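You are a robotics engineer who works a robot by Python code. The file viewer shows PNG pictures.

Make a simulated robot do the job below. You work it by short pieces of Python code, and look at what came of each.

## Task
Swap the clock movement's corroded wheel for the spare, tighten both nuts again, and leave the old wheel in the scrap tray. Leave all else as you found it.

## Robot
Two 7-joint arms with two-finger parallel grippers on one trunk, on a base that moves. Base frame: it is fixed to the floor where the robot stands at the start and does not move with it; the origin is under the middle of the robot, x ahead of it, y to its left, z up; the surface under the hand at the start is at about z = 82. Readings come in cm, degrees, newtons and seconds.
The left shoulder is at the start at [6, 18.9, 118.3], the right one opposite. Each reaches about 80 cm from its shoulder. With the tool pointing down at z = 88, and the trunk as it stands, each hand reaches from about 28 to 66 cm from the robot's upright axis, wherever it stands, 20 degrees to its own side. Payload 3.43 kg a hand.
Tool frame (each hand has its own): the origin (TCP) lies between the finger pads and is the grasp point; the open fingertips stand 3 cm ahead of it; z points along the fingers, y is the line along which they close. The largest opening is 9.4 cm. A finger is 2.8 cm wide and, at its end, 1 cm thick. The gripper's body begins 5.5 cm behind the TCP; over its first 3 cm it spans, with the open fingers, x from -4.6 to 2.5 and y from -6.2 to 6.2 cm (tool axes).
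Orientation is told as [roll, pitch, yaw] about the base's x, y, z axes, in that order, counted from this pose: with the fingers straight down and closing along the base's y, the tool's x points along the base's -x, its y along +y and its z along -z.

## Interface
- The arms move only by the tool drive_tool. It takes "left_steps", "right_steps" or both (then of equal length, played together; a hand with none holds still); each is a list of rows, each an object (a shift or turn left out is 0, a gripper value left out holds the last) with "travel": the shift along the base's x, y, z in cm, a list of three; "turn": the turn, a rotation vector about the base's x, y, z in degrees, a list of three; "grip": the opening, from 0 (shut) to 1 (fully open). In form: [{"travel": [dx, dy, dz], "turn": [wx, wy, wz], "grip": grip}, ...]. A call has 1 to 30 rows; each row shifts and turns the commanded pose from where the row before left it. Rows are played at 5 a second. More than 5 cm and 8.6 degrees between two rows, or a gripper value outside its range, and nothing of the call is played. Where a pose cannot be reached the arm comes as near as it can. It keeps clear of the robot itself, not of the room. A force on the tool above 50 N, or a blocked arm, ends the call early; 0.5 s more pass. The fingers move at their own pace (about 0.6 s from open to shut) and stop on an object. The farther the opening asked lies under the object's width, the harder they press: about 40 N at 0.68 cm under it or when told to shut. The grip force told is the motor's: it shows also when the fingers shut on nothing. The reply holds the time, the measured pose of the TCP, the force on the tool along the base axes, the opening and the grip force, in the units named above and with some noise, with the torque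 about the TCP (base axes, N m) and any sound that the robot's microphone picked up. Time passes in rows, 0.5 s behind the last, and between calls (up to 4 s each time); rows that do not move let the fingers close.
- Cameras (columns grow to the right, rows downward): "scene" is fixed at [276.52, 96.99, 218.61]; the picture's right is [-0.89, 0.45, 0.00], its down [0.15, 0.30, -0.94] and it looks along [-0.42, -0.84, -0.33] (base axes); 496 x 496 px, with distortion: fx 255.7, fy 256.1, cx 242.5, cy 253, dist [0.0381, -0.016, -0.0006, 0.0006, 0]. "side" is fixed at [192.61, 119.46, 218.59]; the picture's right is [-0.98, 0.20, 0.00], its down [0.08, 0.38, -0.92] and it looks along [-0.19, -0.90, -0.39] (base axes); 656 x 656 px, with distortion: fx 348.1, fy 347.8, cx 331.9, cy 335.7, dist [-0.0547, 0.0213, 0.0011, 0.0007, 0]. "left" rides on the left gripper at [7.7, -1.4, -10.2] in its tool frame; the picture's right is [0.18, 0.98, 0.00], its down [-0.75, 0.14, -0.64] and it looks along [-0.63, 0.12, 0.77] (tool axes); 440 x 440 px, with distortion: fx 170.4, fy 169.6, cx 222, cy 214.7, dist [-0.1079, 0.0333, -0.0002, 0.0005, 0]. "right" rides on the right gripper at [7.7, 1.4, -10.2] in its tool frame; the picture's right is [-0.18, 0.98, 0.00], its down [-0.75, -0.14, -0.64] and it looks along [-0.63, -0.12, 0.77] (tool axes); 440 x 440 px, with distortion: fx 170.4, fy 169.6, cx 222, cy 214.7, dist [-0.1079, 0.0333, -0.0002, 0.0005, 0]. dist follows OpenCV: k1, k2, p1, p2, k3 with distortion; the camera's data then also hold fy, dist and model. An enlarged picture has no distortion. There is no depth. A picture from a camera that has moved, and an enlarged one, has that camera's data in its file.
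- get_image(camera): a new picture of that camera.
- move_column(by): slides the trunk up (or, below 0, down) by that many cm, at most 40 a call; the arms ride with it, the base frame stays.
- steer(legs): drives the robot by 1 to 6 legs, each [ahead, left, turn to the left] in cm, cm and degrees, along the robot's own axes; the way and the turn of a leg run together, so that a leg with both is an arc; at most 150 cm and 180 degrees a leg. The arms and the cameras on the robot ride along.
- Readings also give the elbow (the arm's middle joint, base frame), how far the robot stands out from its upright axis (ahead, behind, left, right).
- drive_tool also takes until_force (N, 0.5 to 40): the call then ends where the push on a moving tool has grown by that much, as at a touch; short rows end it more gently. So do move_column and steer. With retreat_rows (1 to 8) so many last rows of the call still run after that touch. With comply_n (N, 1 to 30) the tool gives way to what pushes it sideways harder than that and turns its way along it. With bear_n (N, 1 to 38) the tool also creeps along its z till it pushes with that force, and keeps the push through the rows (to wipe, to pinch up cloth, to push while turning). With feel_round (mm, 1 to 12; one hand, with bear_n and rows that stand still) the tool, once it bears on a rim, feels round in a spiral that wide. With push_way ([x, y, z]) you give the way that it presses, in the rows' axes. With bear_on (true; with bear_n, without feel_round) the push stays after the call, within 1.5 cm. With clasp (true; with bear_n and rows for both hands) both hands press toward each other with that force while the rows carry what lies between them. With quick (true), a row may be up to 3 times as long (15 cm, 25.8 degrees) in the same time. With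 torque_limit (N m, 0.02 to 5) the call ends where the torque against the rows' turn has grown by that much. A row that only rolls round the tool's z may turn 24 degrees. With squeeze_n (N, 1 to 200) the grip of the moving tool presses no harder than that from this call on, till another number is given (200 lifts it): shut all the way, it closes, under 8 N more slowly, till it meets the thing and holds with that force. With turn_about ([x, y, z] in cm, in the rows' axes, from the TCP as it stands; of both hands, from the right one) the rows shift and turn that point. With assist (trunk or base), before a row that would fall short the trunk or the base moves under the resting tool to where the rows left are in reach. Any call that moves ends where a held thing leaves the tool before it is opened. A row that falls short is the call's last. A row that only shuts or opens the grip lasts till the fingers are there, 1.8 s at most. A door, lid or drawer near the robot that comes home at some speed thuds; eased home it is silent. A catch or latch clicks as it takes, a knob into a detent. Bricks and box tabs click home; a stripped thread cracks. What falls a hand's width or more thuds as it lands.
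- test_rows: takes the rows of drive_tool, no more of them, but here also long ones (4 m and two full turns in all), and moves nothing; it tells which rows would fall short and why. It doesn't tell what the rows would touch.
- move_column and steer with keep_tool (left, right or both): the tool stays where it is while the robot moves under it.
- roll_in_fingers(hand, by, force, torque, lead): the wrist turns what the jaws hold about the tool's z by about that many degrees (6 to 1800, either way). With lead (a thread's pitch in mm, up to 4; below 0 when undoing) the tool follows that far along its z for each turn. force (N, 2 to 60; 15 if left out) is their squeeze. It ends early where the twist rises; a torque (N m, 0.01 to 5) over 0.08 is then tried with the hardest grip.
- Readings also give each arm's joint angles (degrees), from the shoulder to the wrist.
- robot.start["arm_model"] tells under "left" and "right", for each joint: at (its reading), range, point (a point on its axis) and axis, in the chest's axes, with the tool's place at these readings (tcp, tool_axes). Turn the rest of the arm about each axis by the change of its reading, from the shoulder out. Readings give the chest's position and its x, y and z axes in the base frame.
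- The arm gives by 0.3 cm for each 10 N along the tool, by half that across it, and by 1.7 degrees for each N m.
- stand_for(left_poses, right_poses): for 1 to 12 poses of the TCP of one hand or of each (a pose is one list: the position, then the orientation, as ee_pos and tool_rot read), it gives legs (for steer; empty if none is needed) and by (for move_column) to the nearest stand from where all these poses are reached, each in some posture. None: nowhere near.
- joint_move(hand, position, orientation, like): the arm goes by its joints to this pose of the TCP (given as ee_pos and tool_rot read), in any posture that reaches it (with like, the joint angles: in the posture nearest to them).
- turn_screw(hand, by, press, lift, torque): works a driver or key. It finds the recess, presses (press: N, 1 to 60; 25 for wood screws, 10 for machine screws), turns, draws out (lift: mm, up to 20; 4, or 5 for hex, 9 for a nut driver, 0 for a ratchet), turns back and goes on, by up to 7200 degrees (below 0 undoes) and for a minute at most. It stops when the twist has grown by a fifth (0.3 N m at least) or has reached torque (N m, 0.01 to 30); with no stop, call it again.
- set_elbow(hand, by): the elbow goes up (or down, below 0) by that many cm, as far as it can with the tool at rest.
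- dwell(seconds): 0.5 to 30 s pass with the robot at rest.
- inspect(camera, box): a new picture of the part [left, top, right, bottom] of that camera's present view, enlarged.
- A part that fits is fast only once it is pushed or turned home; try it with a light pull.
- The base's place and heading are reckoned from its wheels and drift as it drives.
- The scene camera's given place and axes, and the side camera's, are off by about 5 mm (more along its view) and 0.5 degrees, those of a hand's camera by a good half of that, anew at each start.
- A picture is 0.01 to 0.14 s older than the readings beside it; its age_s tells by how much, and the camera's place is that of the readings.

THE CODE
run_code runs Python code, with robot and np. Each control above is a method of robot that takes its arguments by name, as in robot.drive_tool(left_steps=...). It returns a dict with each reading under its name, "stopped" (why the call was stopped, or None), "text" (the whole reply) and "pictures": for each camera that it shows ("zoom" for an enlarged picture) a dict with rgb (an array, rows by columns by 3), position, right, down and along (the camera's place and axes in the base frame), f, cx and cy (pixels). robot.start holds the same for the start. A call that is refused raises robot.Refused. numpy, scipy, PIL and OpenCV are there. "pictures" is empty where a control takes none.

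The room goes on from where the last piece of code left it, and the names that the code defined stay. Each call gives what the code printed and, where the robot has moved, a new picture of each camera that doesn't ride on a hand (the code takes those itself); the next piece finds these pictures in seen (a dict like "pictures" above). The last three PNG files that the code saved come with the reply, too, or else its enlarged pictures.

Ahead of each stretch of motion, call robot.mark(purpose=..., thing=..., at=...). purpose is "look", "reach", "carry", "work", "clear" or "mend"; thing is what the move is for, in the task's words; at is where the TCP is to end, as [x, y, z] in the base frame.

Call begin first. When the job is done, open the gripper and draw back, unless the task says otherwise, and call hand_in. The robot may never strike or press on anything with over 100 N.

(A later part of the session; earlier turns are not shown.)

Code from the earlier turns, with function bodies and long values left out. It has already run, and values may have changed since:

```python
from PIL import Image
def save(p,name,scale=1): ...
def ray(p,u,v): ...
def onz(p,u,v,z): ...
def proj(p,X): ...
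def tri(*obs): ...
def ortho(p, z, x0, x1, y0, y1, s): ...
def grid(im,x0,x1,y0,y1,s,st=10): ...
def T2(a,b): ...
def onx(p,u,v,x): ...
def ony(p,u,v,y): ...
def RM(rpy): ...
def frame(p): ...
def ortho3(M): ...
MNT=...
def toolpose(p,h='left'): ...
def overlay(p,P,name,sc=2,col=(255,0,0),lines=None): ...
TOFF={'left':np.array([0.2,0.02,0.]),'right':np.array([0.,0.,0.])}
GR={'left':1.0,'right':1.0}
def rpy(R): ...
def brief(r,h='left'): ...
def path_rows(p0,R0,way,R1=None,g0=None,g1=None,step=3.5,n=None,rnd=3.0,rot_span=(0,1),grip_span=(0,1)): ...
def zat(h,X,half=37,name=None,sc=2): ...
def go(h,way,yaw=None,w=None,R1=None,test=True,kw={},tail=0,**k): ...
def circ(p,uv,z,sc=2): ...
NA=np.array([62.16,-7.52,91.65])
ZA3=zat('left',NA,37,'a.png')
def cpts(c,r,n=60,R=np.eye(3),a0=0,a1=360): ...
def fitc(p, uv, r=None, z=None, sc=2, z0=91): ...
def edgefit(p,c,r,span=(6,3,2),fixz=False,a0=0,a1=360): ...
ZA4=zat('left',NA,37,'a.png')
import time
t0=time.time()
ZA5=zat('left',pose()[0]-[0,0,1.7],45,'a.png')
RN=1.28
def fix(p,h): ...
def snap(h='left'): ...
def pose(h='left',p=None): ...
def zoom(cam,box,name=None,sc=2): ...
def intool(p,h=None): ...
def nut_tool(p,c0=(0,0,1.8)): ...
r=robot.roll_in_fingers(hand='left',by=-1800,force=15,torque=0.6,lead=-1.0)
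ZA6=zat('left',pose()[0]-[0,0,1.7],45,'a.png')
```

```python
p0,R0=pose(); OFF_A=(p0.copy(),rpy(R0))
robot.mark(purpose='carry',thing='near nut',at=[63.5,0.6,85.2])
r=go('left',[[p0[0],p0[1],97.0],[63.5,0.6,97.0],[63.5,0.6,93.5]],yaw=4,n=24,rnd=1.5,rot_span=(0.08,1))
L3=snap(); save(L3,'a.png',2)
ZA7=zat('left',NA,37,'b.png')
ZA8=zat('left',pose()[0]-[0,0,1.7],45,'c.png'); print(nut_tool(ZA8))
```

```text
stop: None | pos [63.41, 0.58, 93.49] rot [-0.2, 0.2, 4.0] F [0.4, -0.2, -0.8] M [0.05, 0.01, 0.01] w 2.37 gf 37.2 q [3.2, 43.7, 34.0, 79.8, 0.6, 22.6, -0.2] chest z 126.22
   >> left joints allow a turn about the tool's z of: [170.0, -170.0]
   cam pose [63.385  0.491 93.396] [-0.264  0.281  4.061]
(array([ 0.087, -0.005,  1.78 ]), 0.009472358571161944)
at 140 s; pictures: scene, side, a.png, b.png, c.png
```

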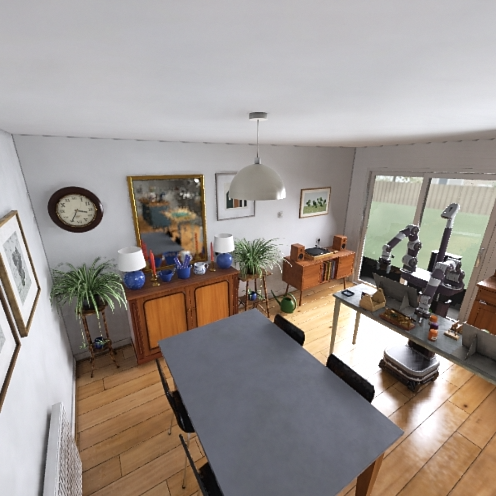

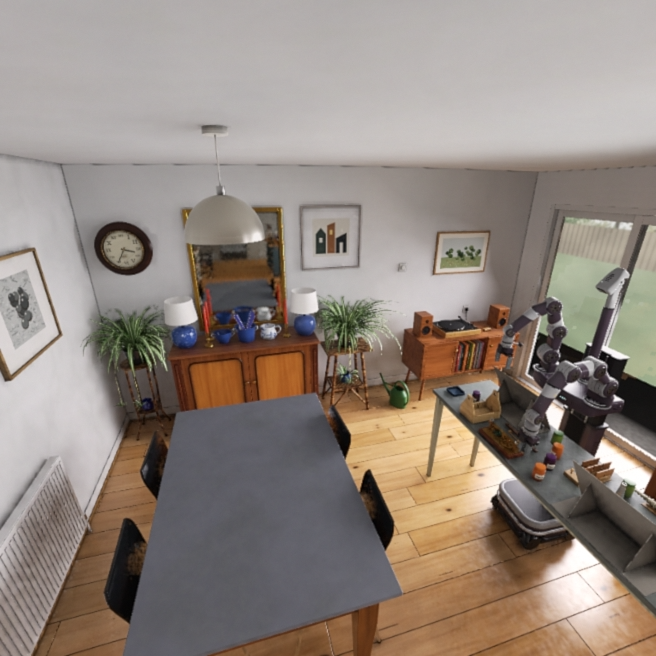

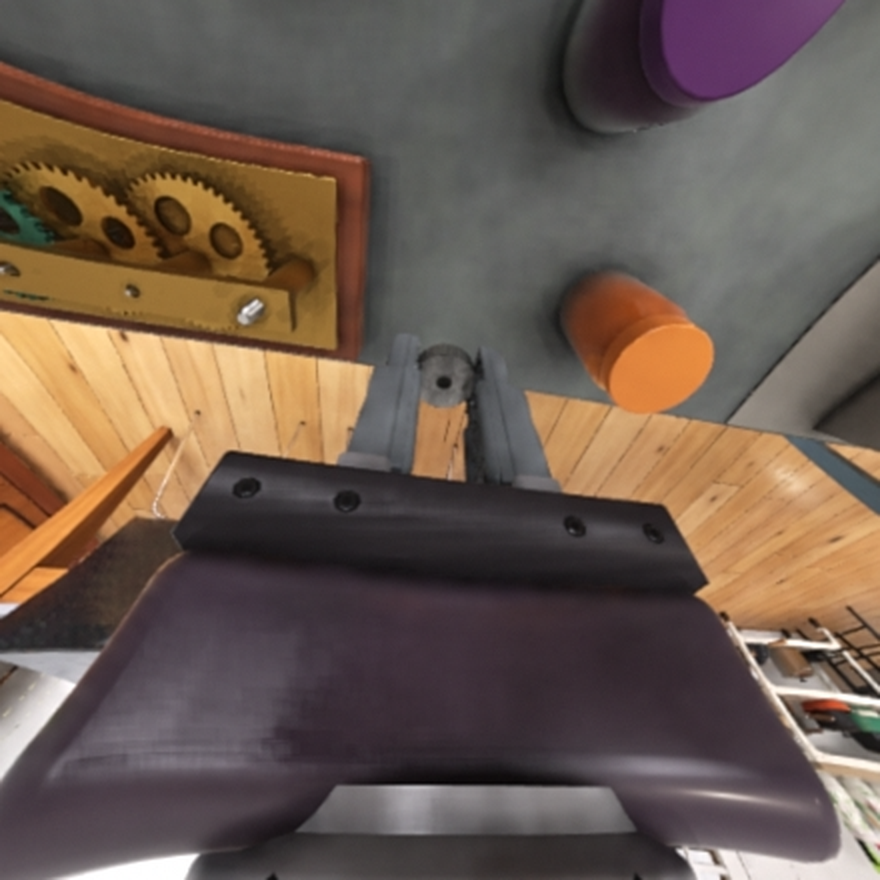

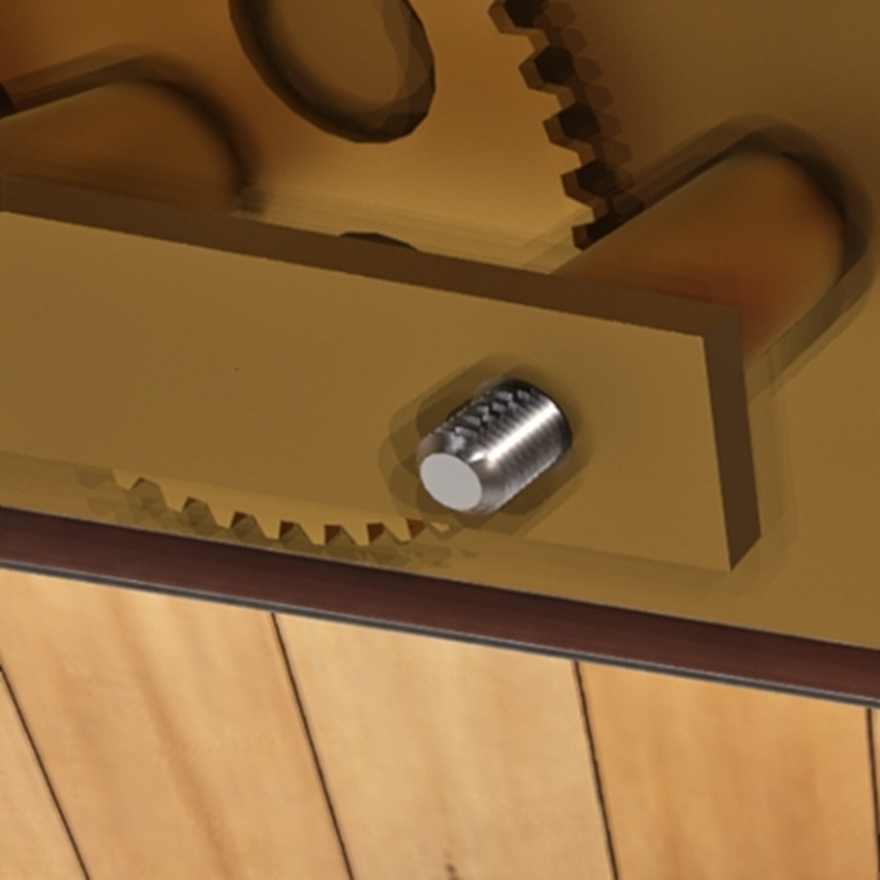

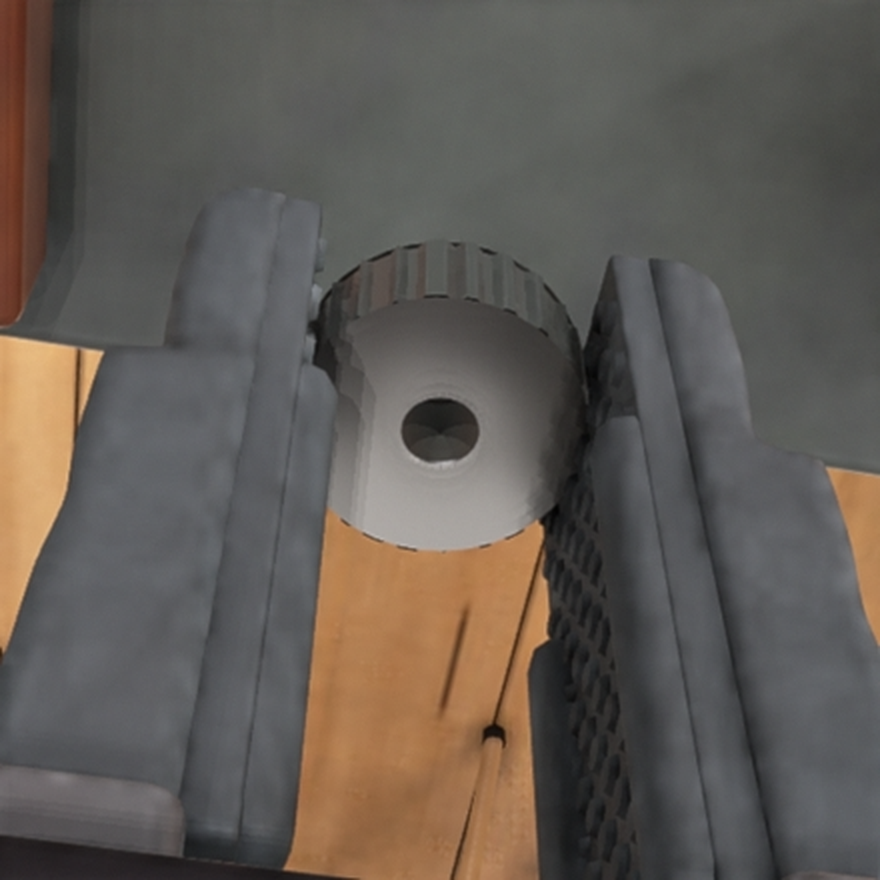

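```python
print('stud top',[onz(ZA7,451/2,482/2,z) for z in (91.1,91.3,91.5)])
print('bridge corner',tri((ZA7,703/2,337/2),(ZA3,636/2,283/2),(ZA5,266/2,322/2)))
for z in (90.2,90.4,90.6): print(z,onz(ZA7,703/2,337/2,z),onz(ZA7,731/2,570/2,z),onz(ZA7,528/2,423/2,z),[onz(ZA7,738/2,310/2,z-t) for t in (.4,.5)])
r=go('left',[[63.5,0.6,84.6]],yaw=4,n=12,kw=dict(until_force=4))
ZA9=zat('left',pose()[0]-[0,0,1.7],45,'a.png'); print(nut_tool(ZA9))
```

```text
stud top [array([62.683, -7.843, 91.1  ]), array([62.578, -7.74 , 91.3  ]), array([62.472, -7.637, 91.5  ])]
bridge corner (array([62.216, -6.099, 89.136]), [0.7032682201140696, 0.2753632067807956, 0.6566637504452363])
90.2 [61.538 -6.376 90.2  ] [63.348 -6.234 90.2  ] [62.527 -7.684 90.2  ] [array([61.432, -6.263, 89.8  ]), array([61.47 , -6.298, 89.7  ])]
90.4 [61.457 -6.302 90.4  ] [63.24  -6.161 90.4  ] [62.431 -7.59  90.4  ] [array([61.354, -6.192, 90.   ]), array([61.393, -6.228, 89.9  ])]
90.6 [61.375 -6.227 90.6  ] [63.131 -6.089 90.6  ] [62.335 -7.496 90.6  ] [array([61.277, -6.122, 90.2  ]), array([61.315, -6.157, 90.1  ])]
stop: stopped in row 12 (left hand): the force on the tool changed by as much as was asked; the commanded pose now lies on the row's line, as far along as the tool got | pos [63.44, 0.63, 85.21] rot [0.2, 0.0, 4.0] F [-0.2, -0.3, -0.7] M [-0.01, 0.02, 0.01] w 2.37 gf 38.4 q [3.0, 58.1, 34.2, 69.9, -0.4, 17.6, 1.0] chest z 126.22
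   >> left joints allow a turn about the tool's z of: [170.0, -170.0]
   >> stopped in row 12 (left hand): the force on the tool changed by as much as was asked; the commanded pose now lies on the row's line, as far along as the tool got
   cam pose [63.446  0.57  85.242] [0.162 0.091 3.987]
(array([ 0.156, -0.024,  1.676]), 0.008303222599939541)
at 144 s; pictures: scene, side, a.png
```

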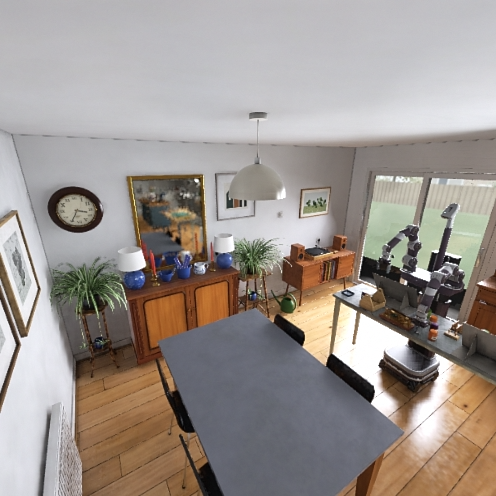

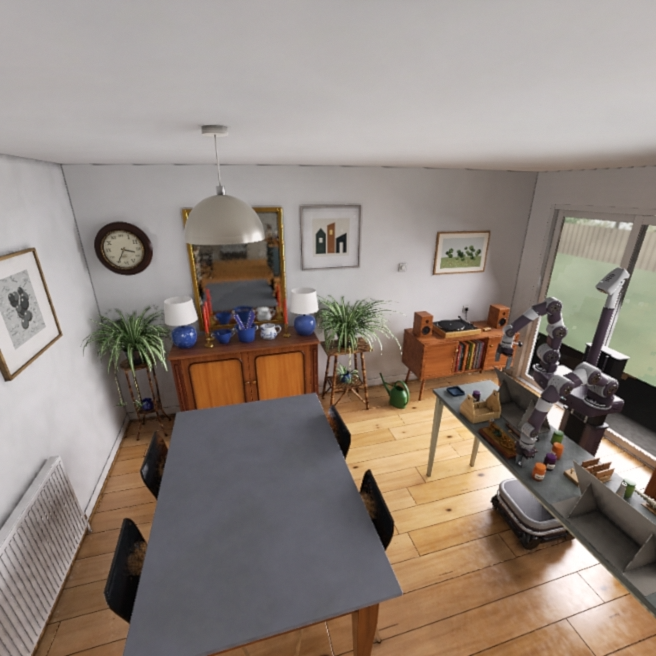

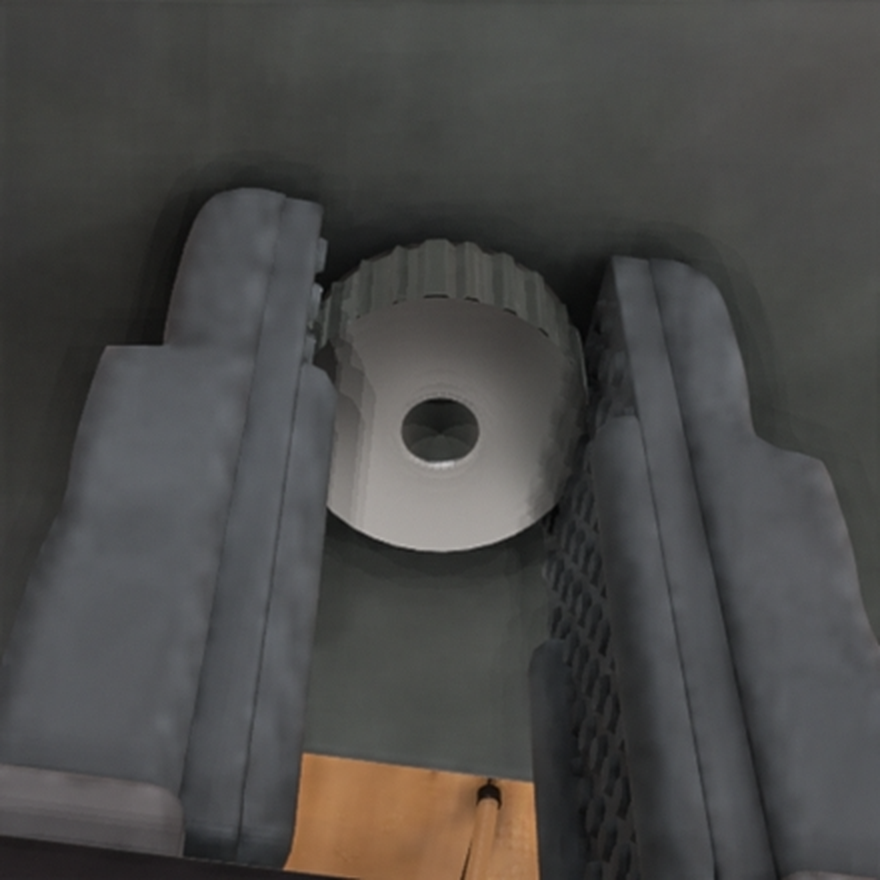

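```python
SPOT_A=pose()[0].copy()
robot.mark(purpose='clear',thing='near nut',at=[63.45,0.57,85.3])
r=robot.drive_tool(left_steps=[{'grip':3.7/9.4}]); GR['left']=3.7/9.4; brief(r)
ZA10=zat('left',pose()[0]-[0,0,1.7],45,'a.png'); print(nut_tool(ZA10))
robot.mark(purpose='reach',thing='far nut',at=[63.92,-27.5,97.0])
r=go('left',[[63.45,0.57,98.0],[63.92,-27.5,98.0],[63.92,-27.5,96.5]],yaw=4,w=3.9,rnd=3)
ZB1=zat('left',[63.9,-27.5,91.9],37,'b.png'); print(edgefit(ZB1,[63.9,-27.5,91.9],RN,span=(14,6,2)))
L4=snap(); save(L4,'c.png',2)
```

```text
stop: None | pos [63.45, 0.67, 85.24] rot [0.2, 0.1, 4.0] F [0.6, 0.2, 0.7] M [0.01, 0.0, 0.04] w 3.65 gf 0.0 q [3.1, 58.2, 34.2, 69.8, -0.4, 17.8, 1.0] chest z 126.22
   >> left joints allow a turn about the tool's z of: [170.0, -170.0]
(array([ 0.146, -0.046,  1.807]), 0.0036167644267351973)
stop: None | pos [63.99, -27.42, 96.46] rot [-0.3, -0.4, 4.2] F [0.2, 0.5, 0.0] M [-0.01, 0.0, 0.03] w 3.89 gf 0.0 q [-32.2, 52.6, 24.1, 65.2, 0.0, 37.6, 36.1] chest z 126.24
   >> left joints allow a turn about the tool's z of: [200.0, -130.0]
   cam pose [ 63.844 -27.568  96.408] [-0.144 -0.232  4.084]
(array([ 63.821, -27.519,  91.868]), 0.0033684882499948055)
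at 149 s; pictures: scene, side, a.png, b.png, c.png
```

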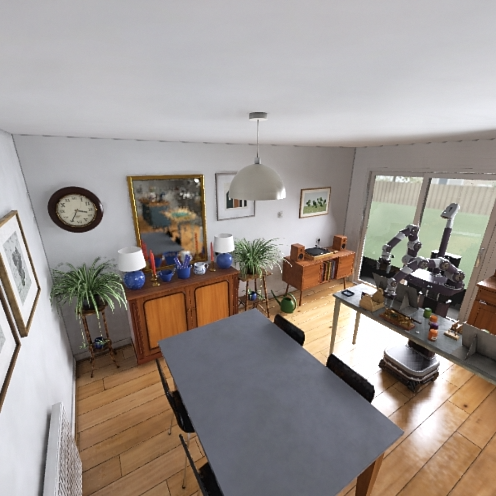

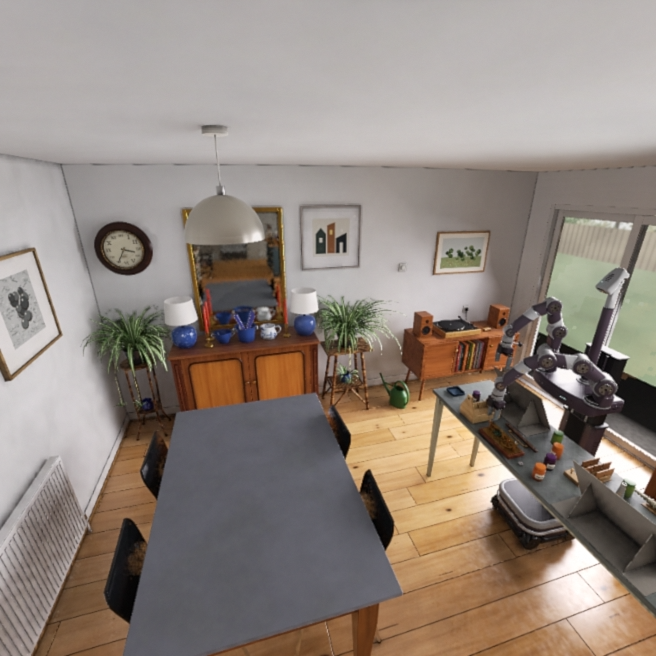

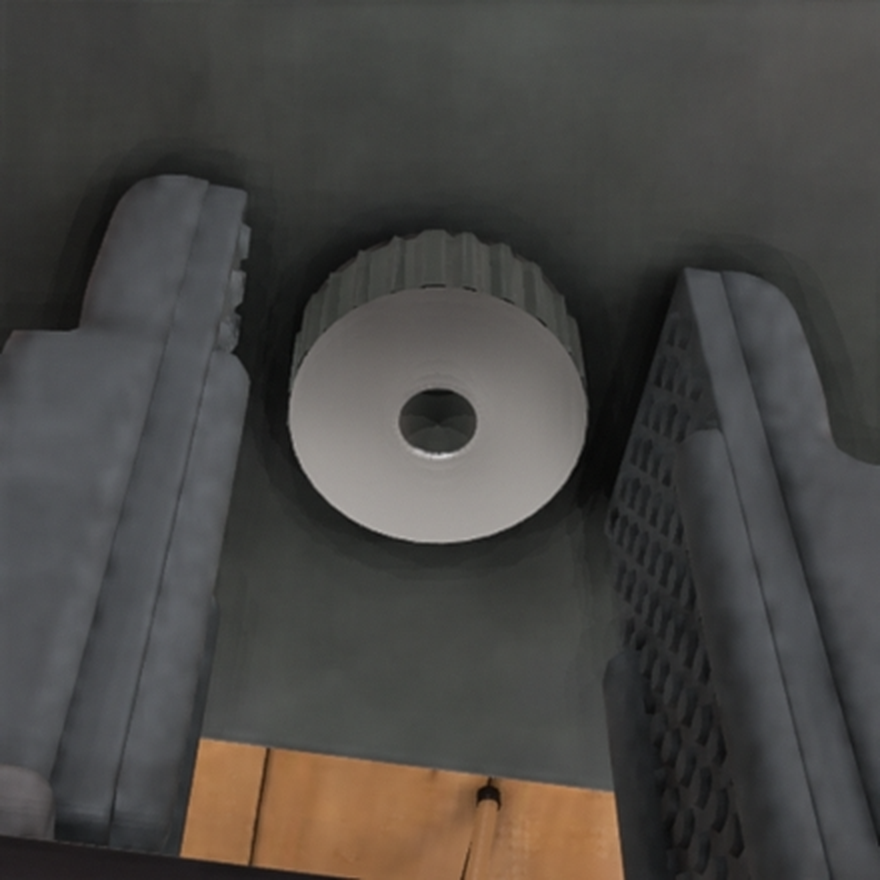

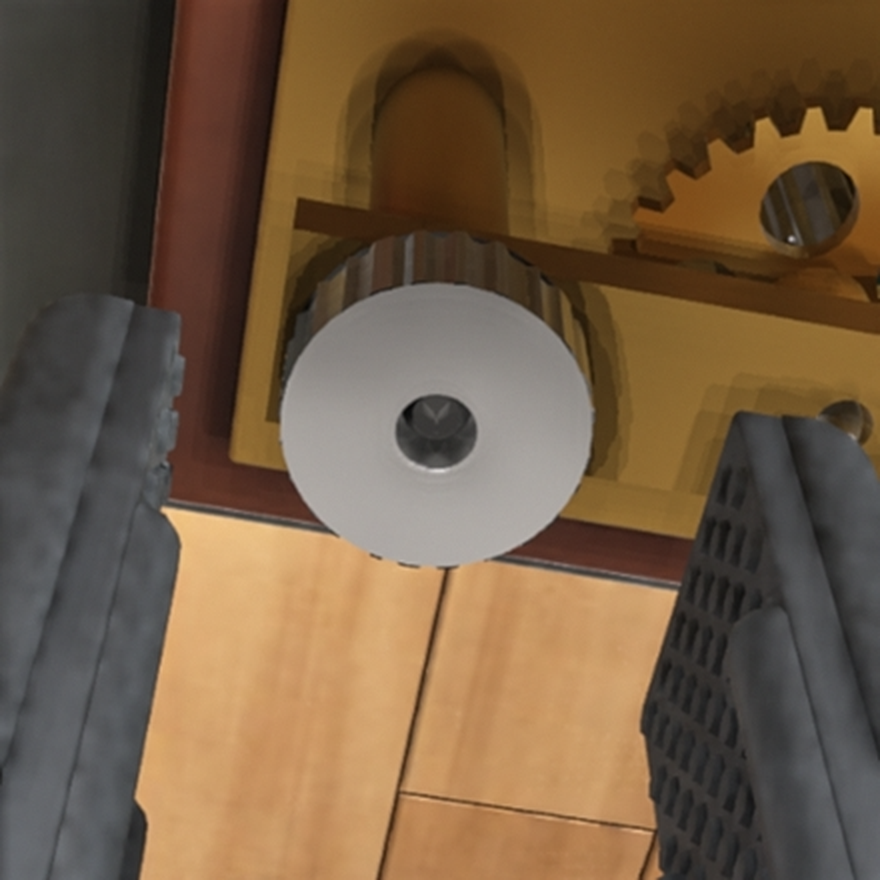

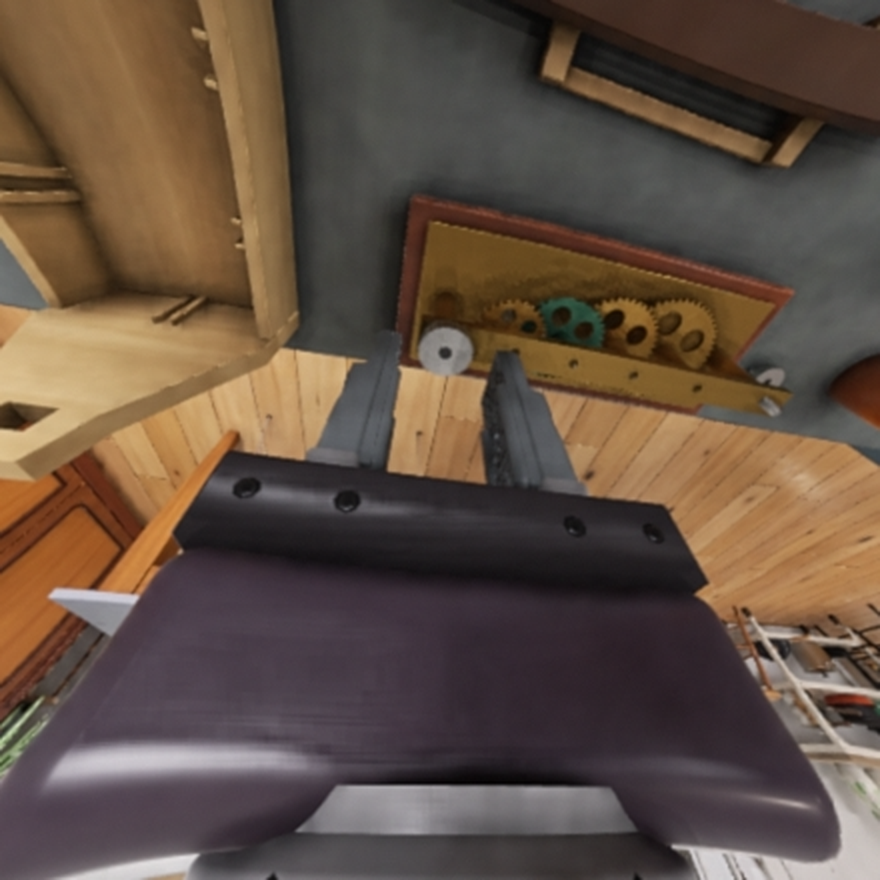

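```python
NB=np.array([63.82,-27.52,91.87])
robot.mark(purpose='reach',thing='far nut',at=[63.82,-27.52,93.7])
r=go('left',[[63.84,-27.52,93.7]],yaw=4,n=4)
ZB2=zat('left',NB,45,'a.png'); c,e=nut_tool(ZB2); print(c,e)
```

```text
stop: None | pos [64.0, -27.49, 93.59] rot [0.0, -0.1, 3.9] F [-1.0, 0.3, -0.2] M [0.02, 0.0, 0.05] w 3.89 gf 0.1 q [-32.2, 57.0, 24.1, 62.4, -0.1, 36.4, 35.7] chest z 126.24
   >> left joints allow a turn about the tool's z of: [200.0, -130.0]
   cam pose [ 63.854 -27.68   93.664] [ 0.039 -0.1    3.909]
[0.019 0.003 1.762] 0.004307635975651092
at 150 s; pictures: scene, side, a.png
```

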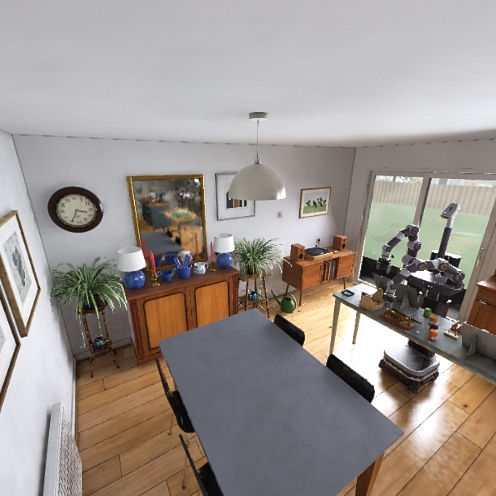

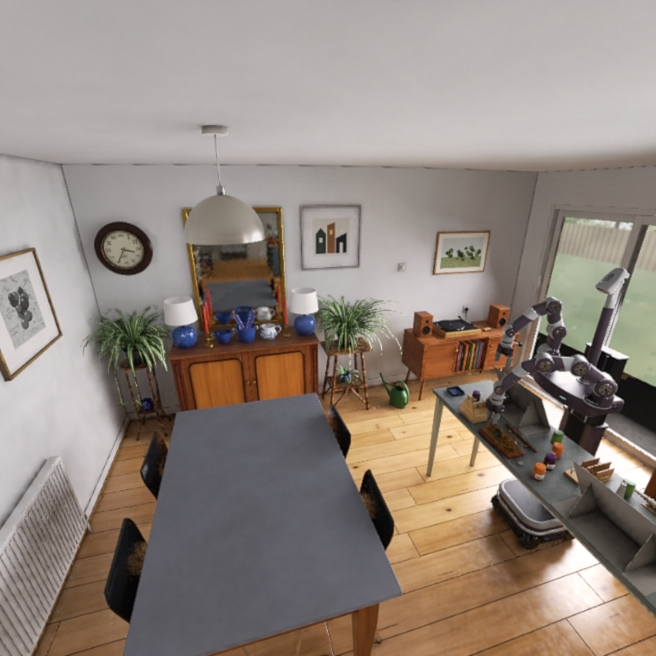

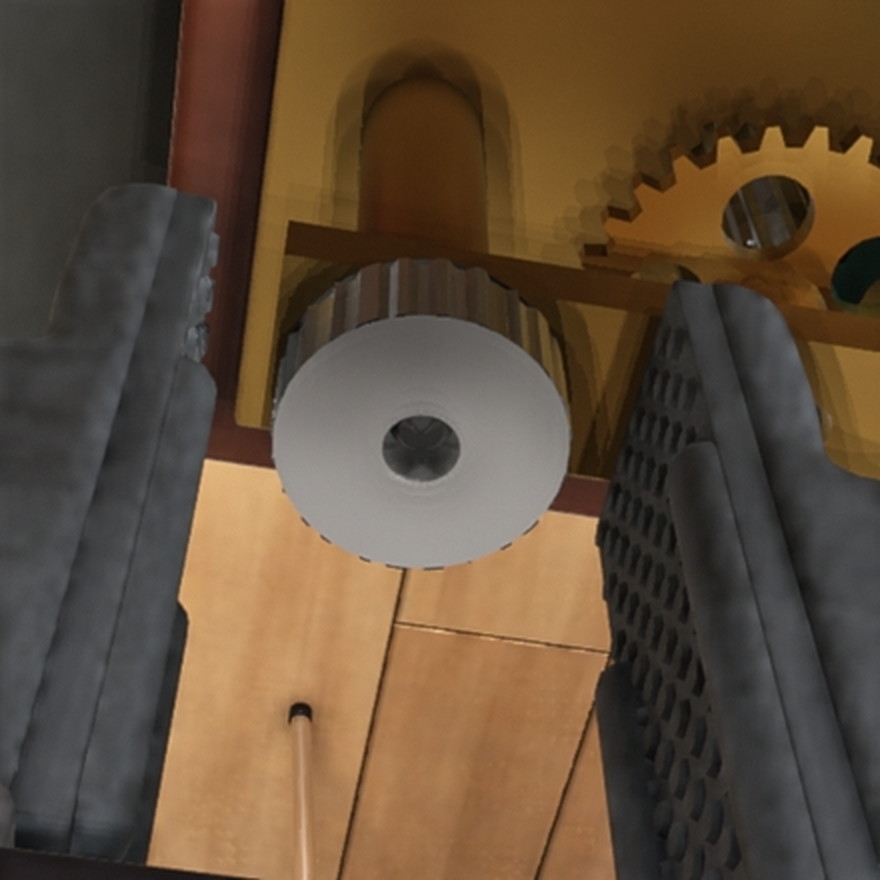

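```python
robot.mark(purpose='work',thing='far nut',at=[63.85,-27.6,94.7])
r=robot.drive_tool(left_steps=[{'grip':0.0},{},{}]); GR['left']=0; brief(r)
r=robot.drive_tool(left_steps=[{'turn':[0,0,2]},{'turn':[0,0,2]},{},{},{}]); brief(r)
ZB3=zat('left',NB,45,'a.png')
```

```text
stop: None | pos [63.87, -27.39, 93.66] rot [0.1, -0.1, 3.9] F [0.3, -0.1, 0.2] M [0.01, -0.02, -0.01] w 2.49 gf 39.7 q [-32.3, 56.9, 24.1, 62.5, -0.1, 36.3, 35.9] chest z 126.24
   >> left joints allow a turn about the tool's z of: [200.0, -130.0]
stop: None | pos [63.88, -27.4, 93.66] rot [0.2, 0.0, 7.9] F [-2.8, -1.5, 0.0] M [-0.07, -0.03, -0.01] w 2.49 gf 40.7 q [-32.2, 57.0, 24.1, 62.4, 0.0, 36.4, 39.6] chest z 126.24
   >> left joints allow a turn about the tool's z of: [210.0, -130.0]
at 152 s; pictures: scene, side, a.png
```

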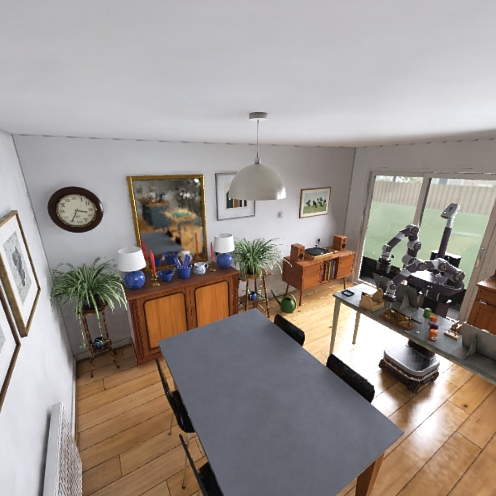

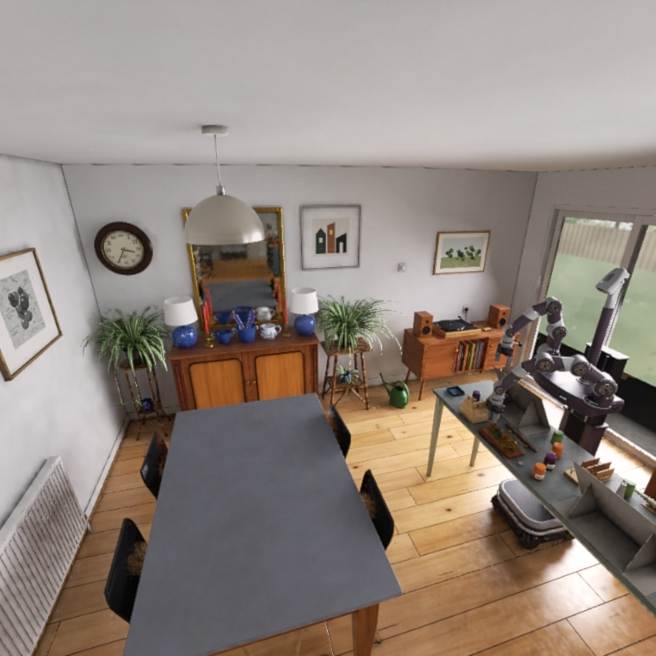

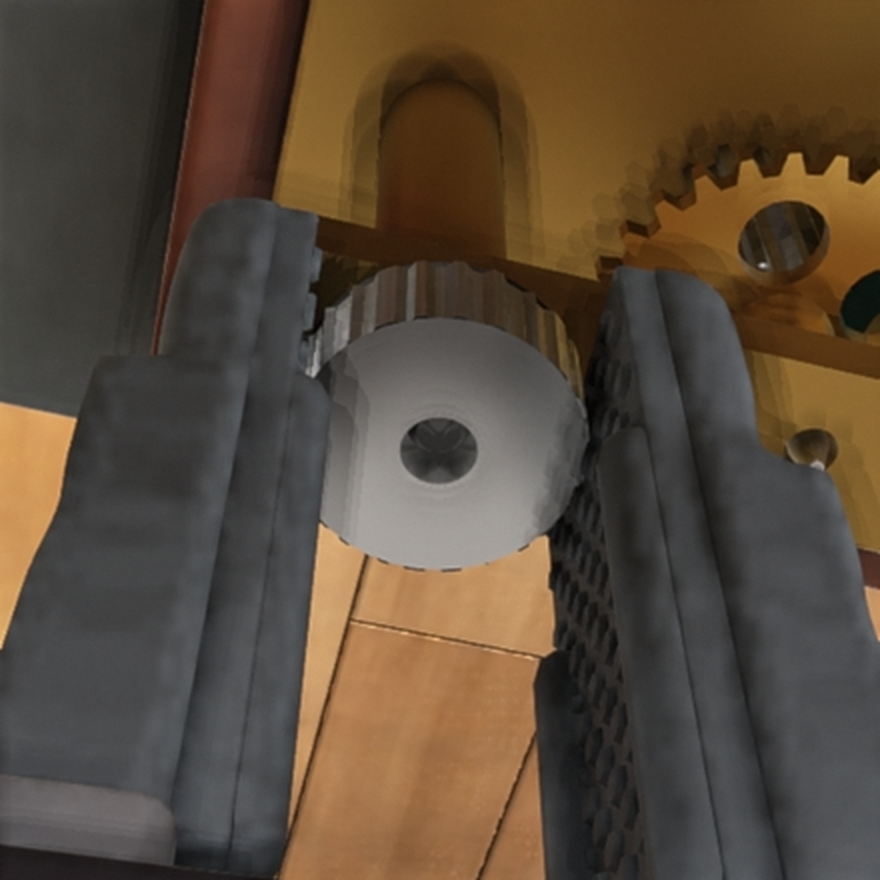

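```python
for i in range(3):
    r=robot.roll_in_fingers(hand='left',by=-1800,force=15,torque=0.6,lead=-1.0); brief(r)
    if r['stopped']: break
print(pose()[0],rpy(pose()[1]))
ZB4=zat('left',pose()[0]-[0,0,1.7],45,'a.png'); print(nut_tool(ZB4))
```

```text
stop: None | pos [63.81, -27.48, 94.12] rot [-0.5, 0.0, 118.7] F [0.0, -0.5, -0.4] M [0.0, -0.04, 0.0] w 3.94 gf 0.0 q [-32.4, 55.6, 25.3, 62.5, -0.6, 36.2, 151.0] chest z 126.24
   >> fingers rolled: -1010.0
   >> strokes: 7
stop: it has come off its thread and is still held | pos [63.92, -27.44, 94.53] rot [-0.2, -0.1, 118.8] F [1.1, -0.1, -1.1] M [0.01, -0.01, -0.02] w 2.43 gf 11.9 q [-32.3, 54.7, 25.7, 62.3, -0.4, 37.1, 151.0] chest z 126.24
   >> fingers rolled: -540.0
   >> strokes: 4
   >> stopped: it has come off its thread and is still held
[ 64.016 -27.381  94.64 ] [ -0.258  -0.045 118.834]
(array([-0.009, -0.005,  1.96 ]), 0.006150556432356846)
at 267 s; pictures: scene, side, a.png
```

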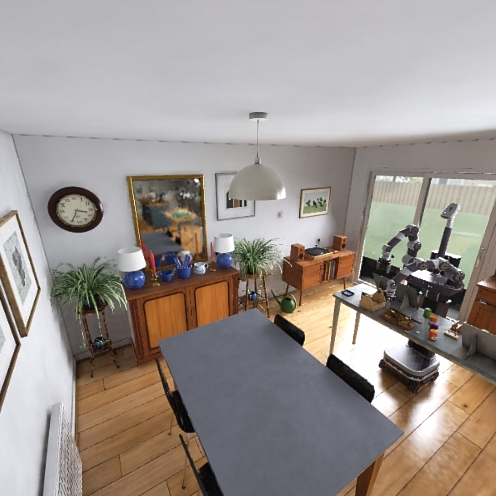

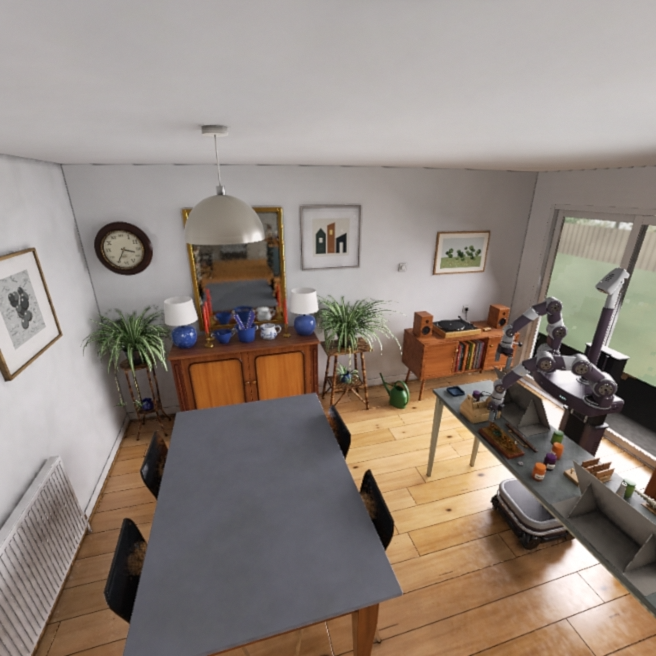

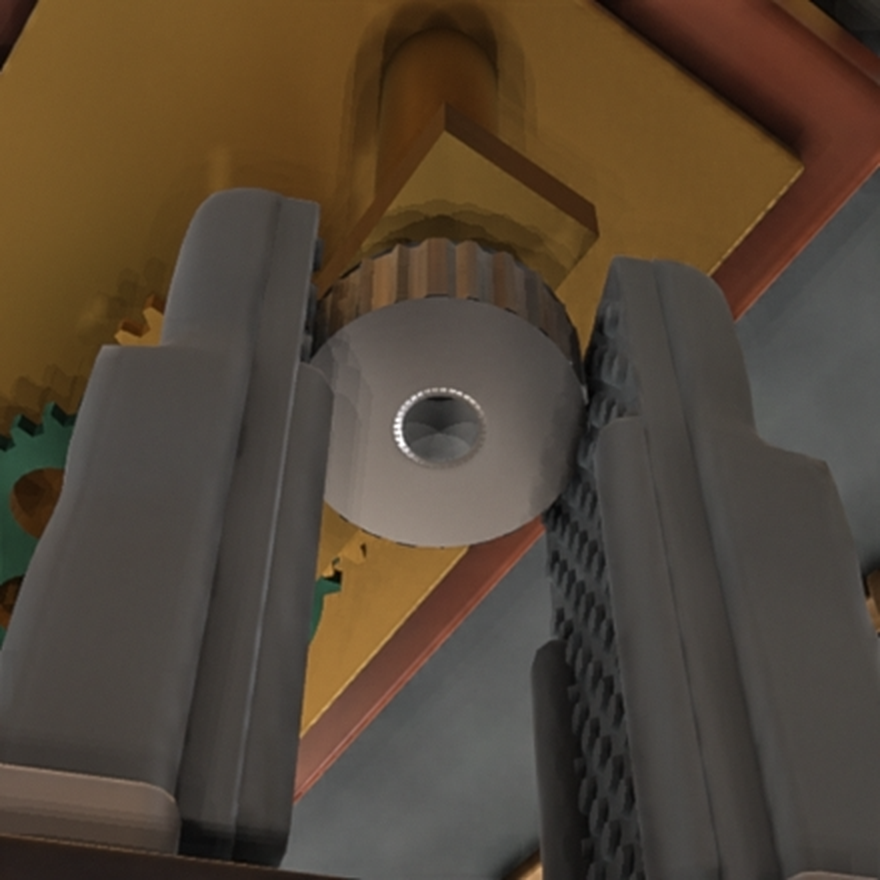

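```python
p0,R0=pose(); OFF_B=(p0.copy(),rpy(R0))
robot.mark(purpose='carry',thing='far nut',at=[58.8,0.4,85.3])
r=go('left',[[p0[0],p0[1],97.5],[58.8,0.4,97.5],[58.8,0.4,86.3]],yaw=4,n=26,rnd=2.2,rot_span=(0.08,0.8))
r=go('left',[[58.8,0.4,84.8]],yaw=4,n=6,kw=dict(until_force=4))
ZB5=zat('left',pose()[0]-[0,0,1.7],60,'a.png'); print(nut_tool(ZB5))
```

```text
stop: None | pos [58.71, 0.4, 86.36] rot [0.0, 0.3, 4.4] F [-0.8, 0.6, -0.3] M [0.0, 0.03, 0.04] w 2.39 gf 38.0 q [3.2, 48.7, 42.5, 78.1, -0.3, 10.9, 1.0] chest z 126.2
   >> left joints allow a turn about the tool's z of: [170.0, -170.0]
   cam pose [58.692  0.326 86.475] [0.07  0.348 4.263]
stop: stopped in row 6 (left hand): the force on the tool changed by as much as was asked; the commanded pose now lies on the row's line, as far along as the tool got | pos [58.76, 0.51, 85.22] rot [-0.2, 0.0, 3.8] F [-0.6, 0.5, -0.3] M [-0.01, 0.02, -0.02] w 2.39 gf 37.8 q [3.4, 50.8, 42.5, 76.5, 1.1, 10.0, -1.1] chest z 126.2
   >> left joints allow a turn about the tool's z of: [170.0, -170.0]
   >> stopped in row 6 (left hand): the force on the tool changed by as much as was asked; the commanded pose now lies on the row's line, as far along as the tool got
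   cam pose [58.821  0.54  85.418] [-0.198 -0.17   3.846]
(array([-0.009, -0.001,  1.949]), 0.008094747625750465)
at 275 s; pictures: scene, side, a.png
```

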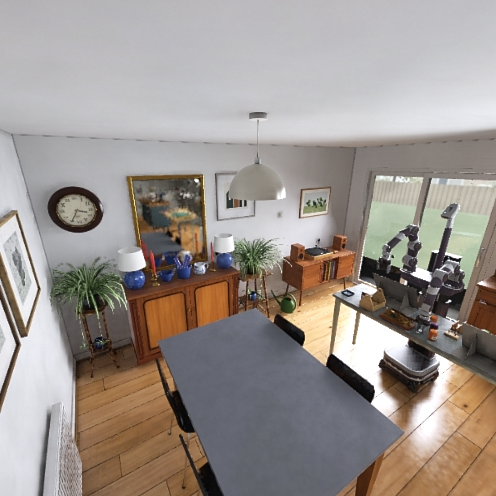

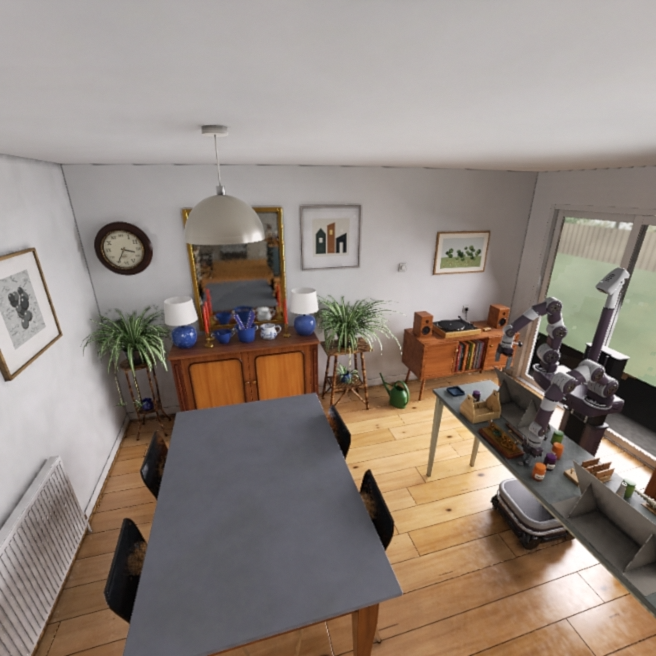

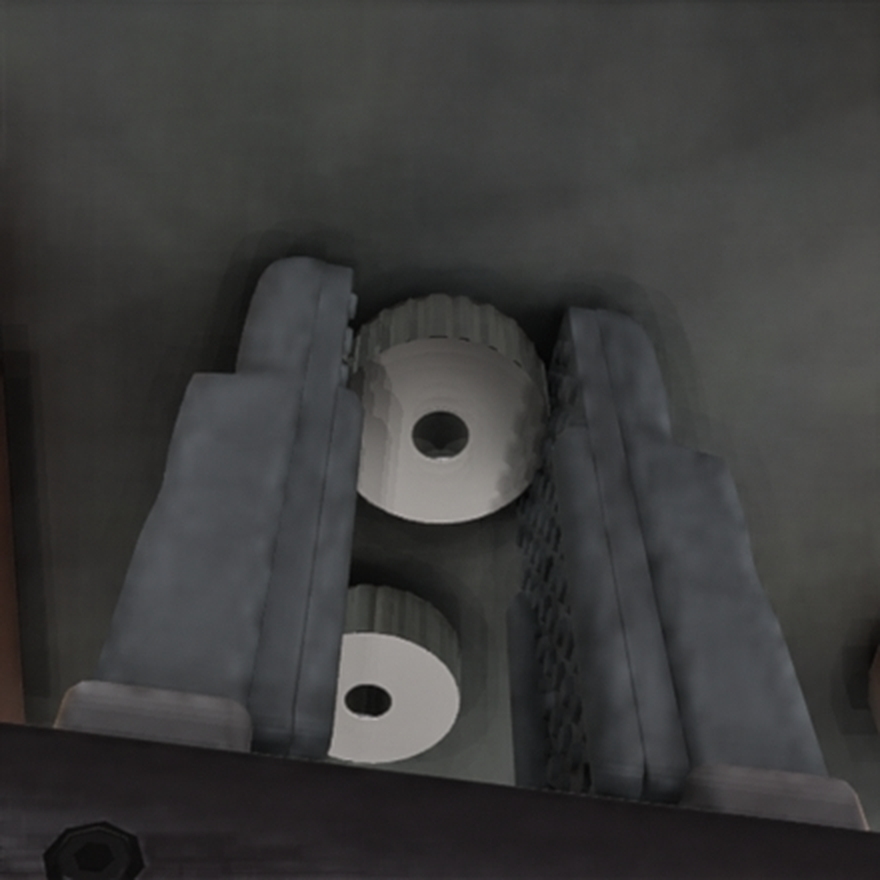

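```python
SPOT_B=pose()[0].copy()
robot.mark(purpose='clear',thing='far nut',at=[58.8,0.5,85.3])
r=robot.drive_tool(left_steps=[{'grip':3.7/9.4}]); GR['left']=3.7/9.4; brief(r)
ZB6=zat('left',pose()[0]-[0,0,1.7],45); print(nut_tool(ZB6))
robot.mark(purpose='reach',thing='bridge',at=[63.15,-17.53,96])
r=go('left',[[58.8,0.5,98.0],[63.15,-17.53,98.0],[63.15,-17.53,96.0]],yaw=-85.9,w=3.2,rnd=3,n=20,rot_span=(0.25,1),grip_span=(0.5,1))
L5=snap(); save(L5,'a.png',2)
ZG1=zoom('left',[130,40,320,230],'b.png')
B=(44,72,-38,4,25)
Image.fromarray(grid(ortho(L4,82.1,*B),*B,st=2)).save('c.png')
```

```text
stop: None | pos [58.96, 0.51, 85.28] rot [-0.2, 0.0, 3.8] F [0.0, 0.5, 0.2] M [-0.06, -0.04, -0.04] w 3.67 gf 0.1 q [3.4, 50.9, 42.4, 76.4, 1.0, 10.2, -1.0] chest z 126.2
   >> left joints allow a turn about the tool's z of: [170.0, -170.0]
(array([ 0.179, -0.002,  1.905]), 0.004165210924690466)
stop: None | pos [63.13, -17.69, 95.97] rot [-0.1, 0.1, -86.2] F [-0.1, 0.4, 0.6] M [0.02, -0.03, 0.01] w 3.27 gf 0.1 q [-21.7, 43.1, 32.5, 75.2, -0.1, 29.2, -64.9] chest z 126.15
   >> left joints allow a turn about the tool's z of: [100.0, -230.0]
   cam pose [ 63.056 -17.618  95.949] [ -0.066   0.069 -86.19 ]
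at 280 s; pictures: scene, side, a.png, b.png, c.png
```

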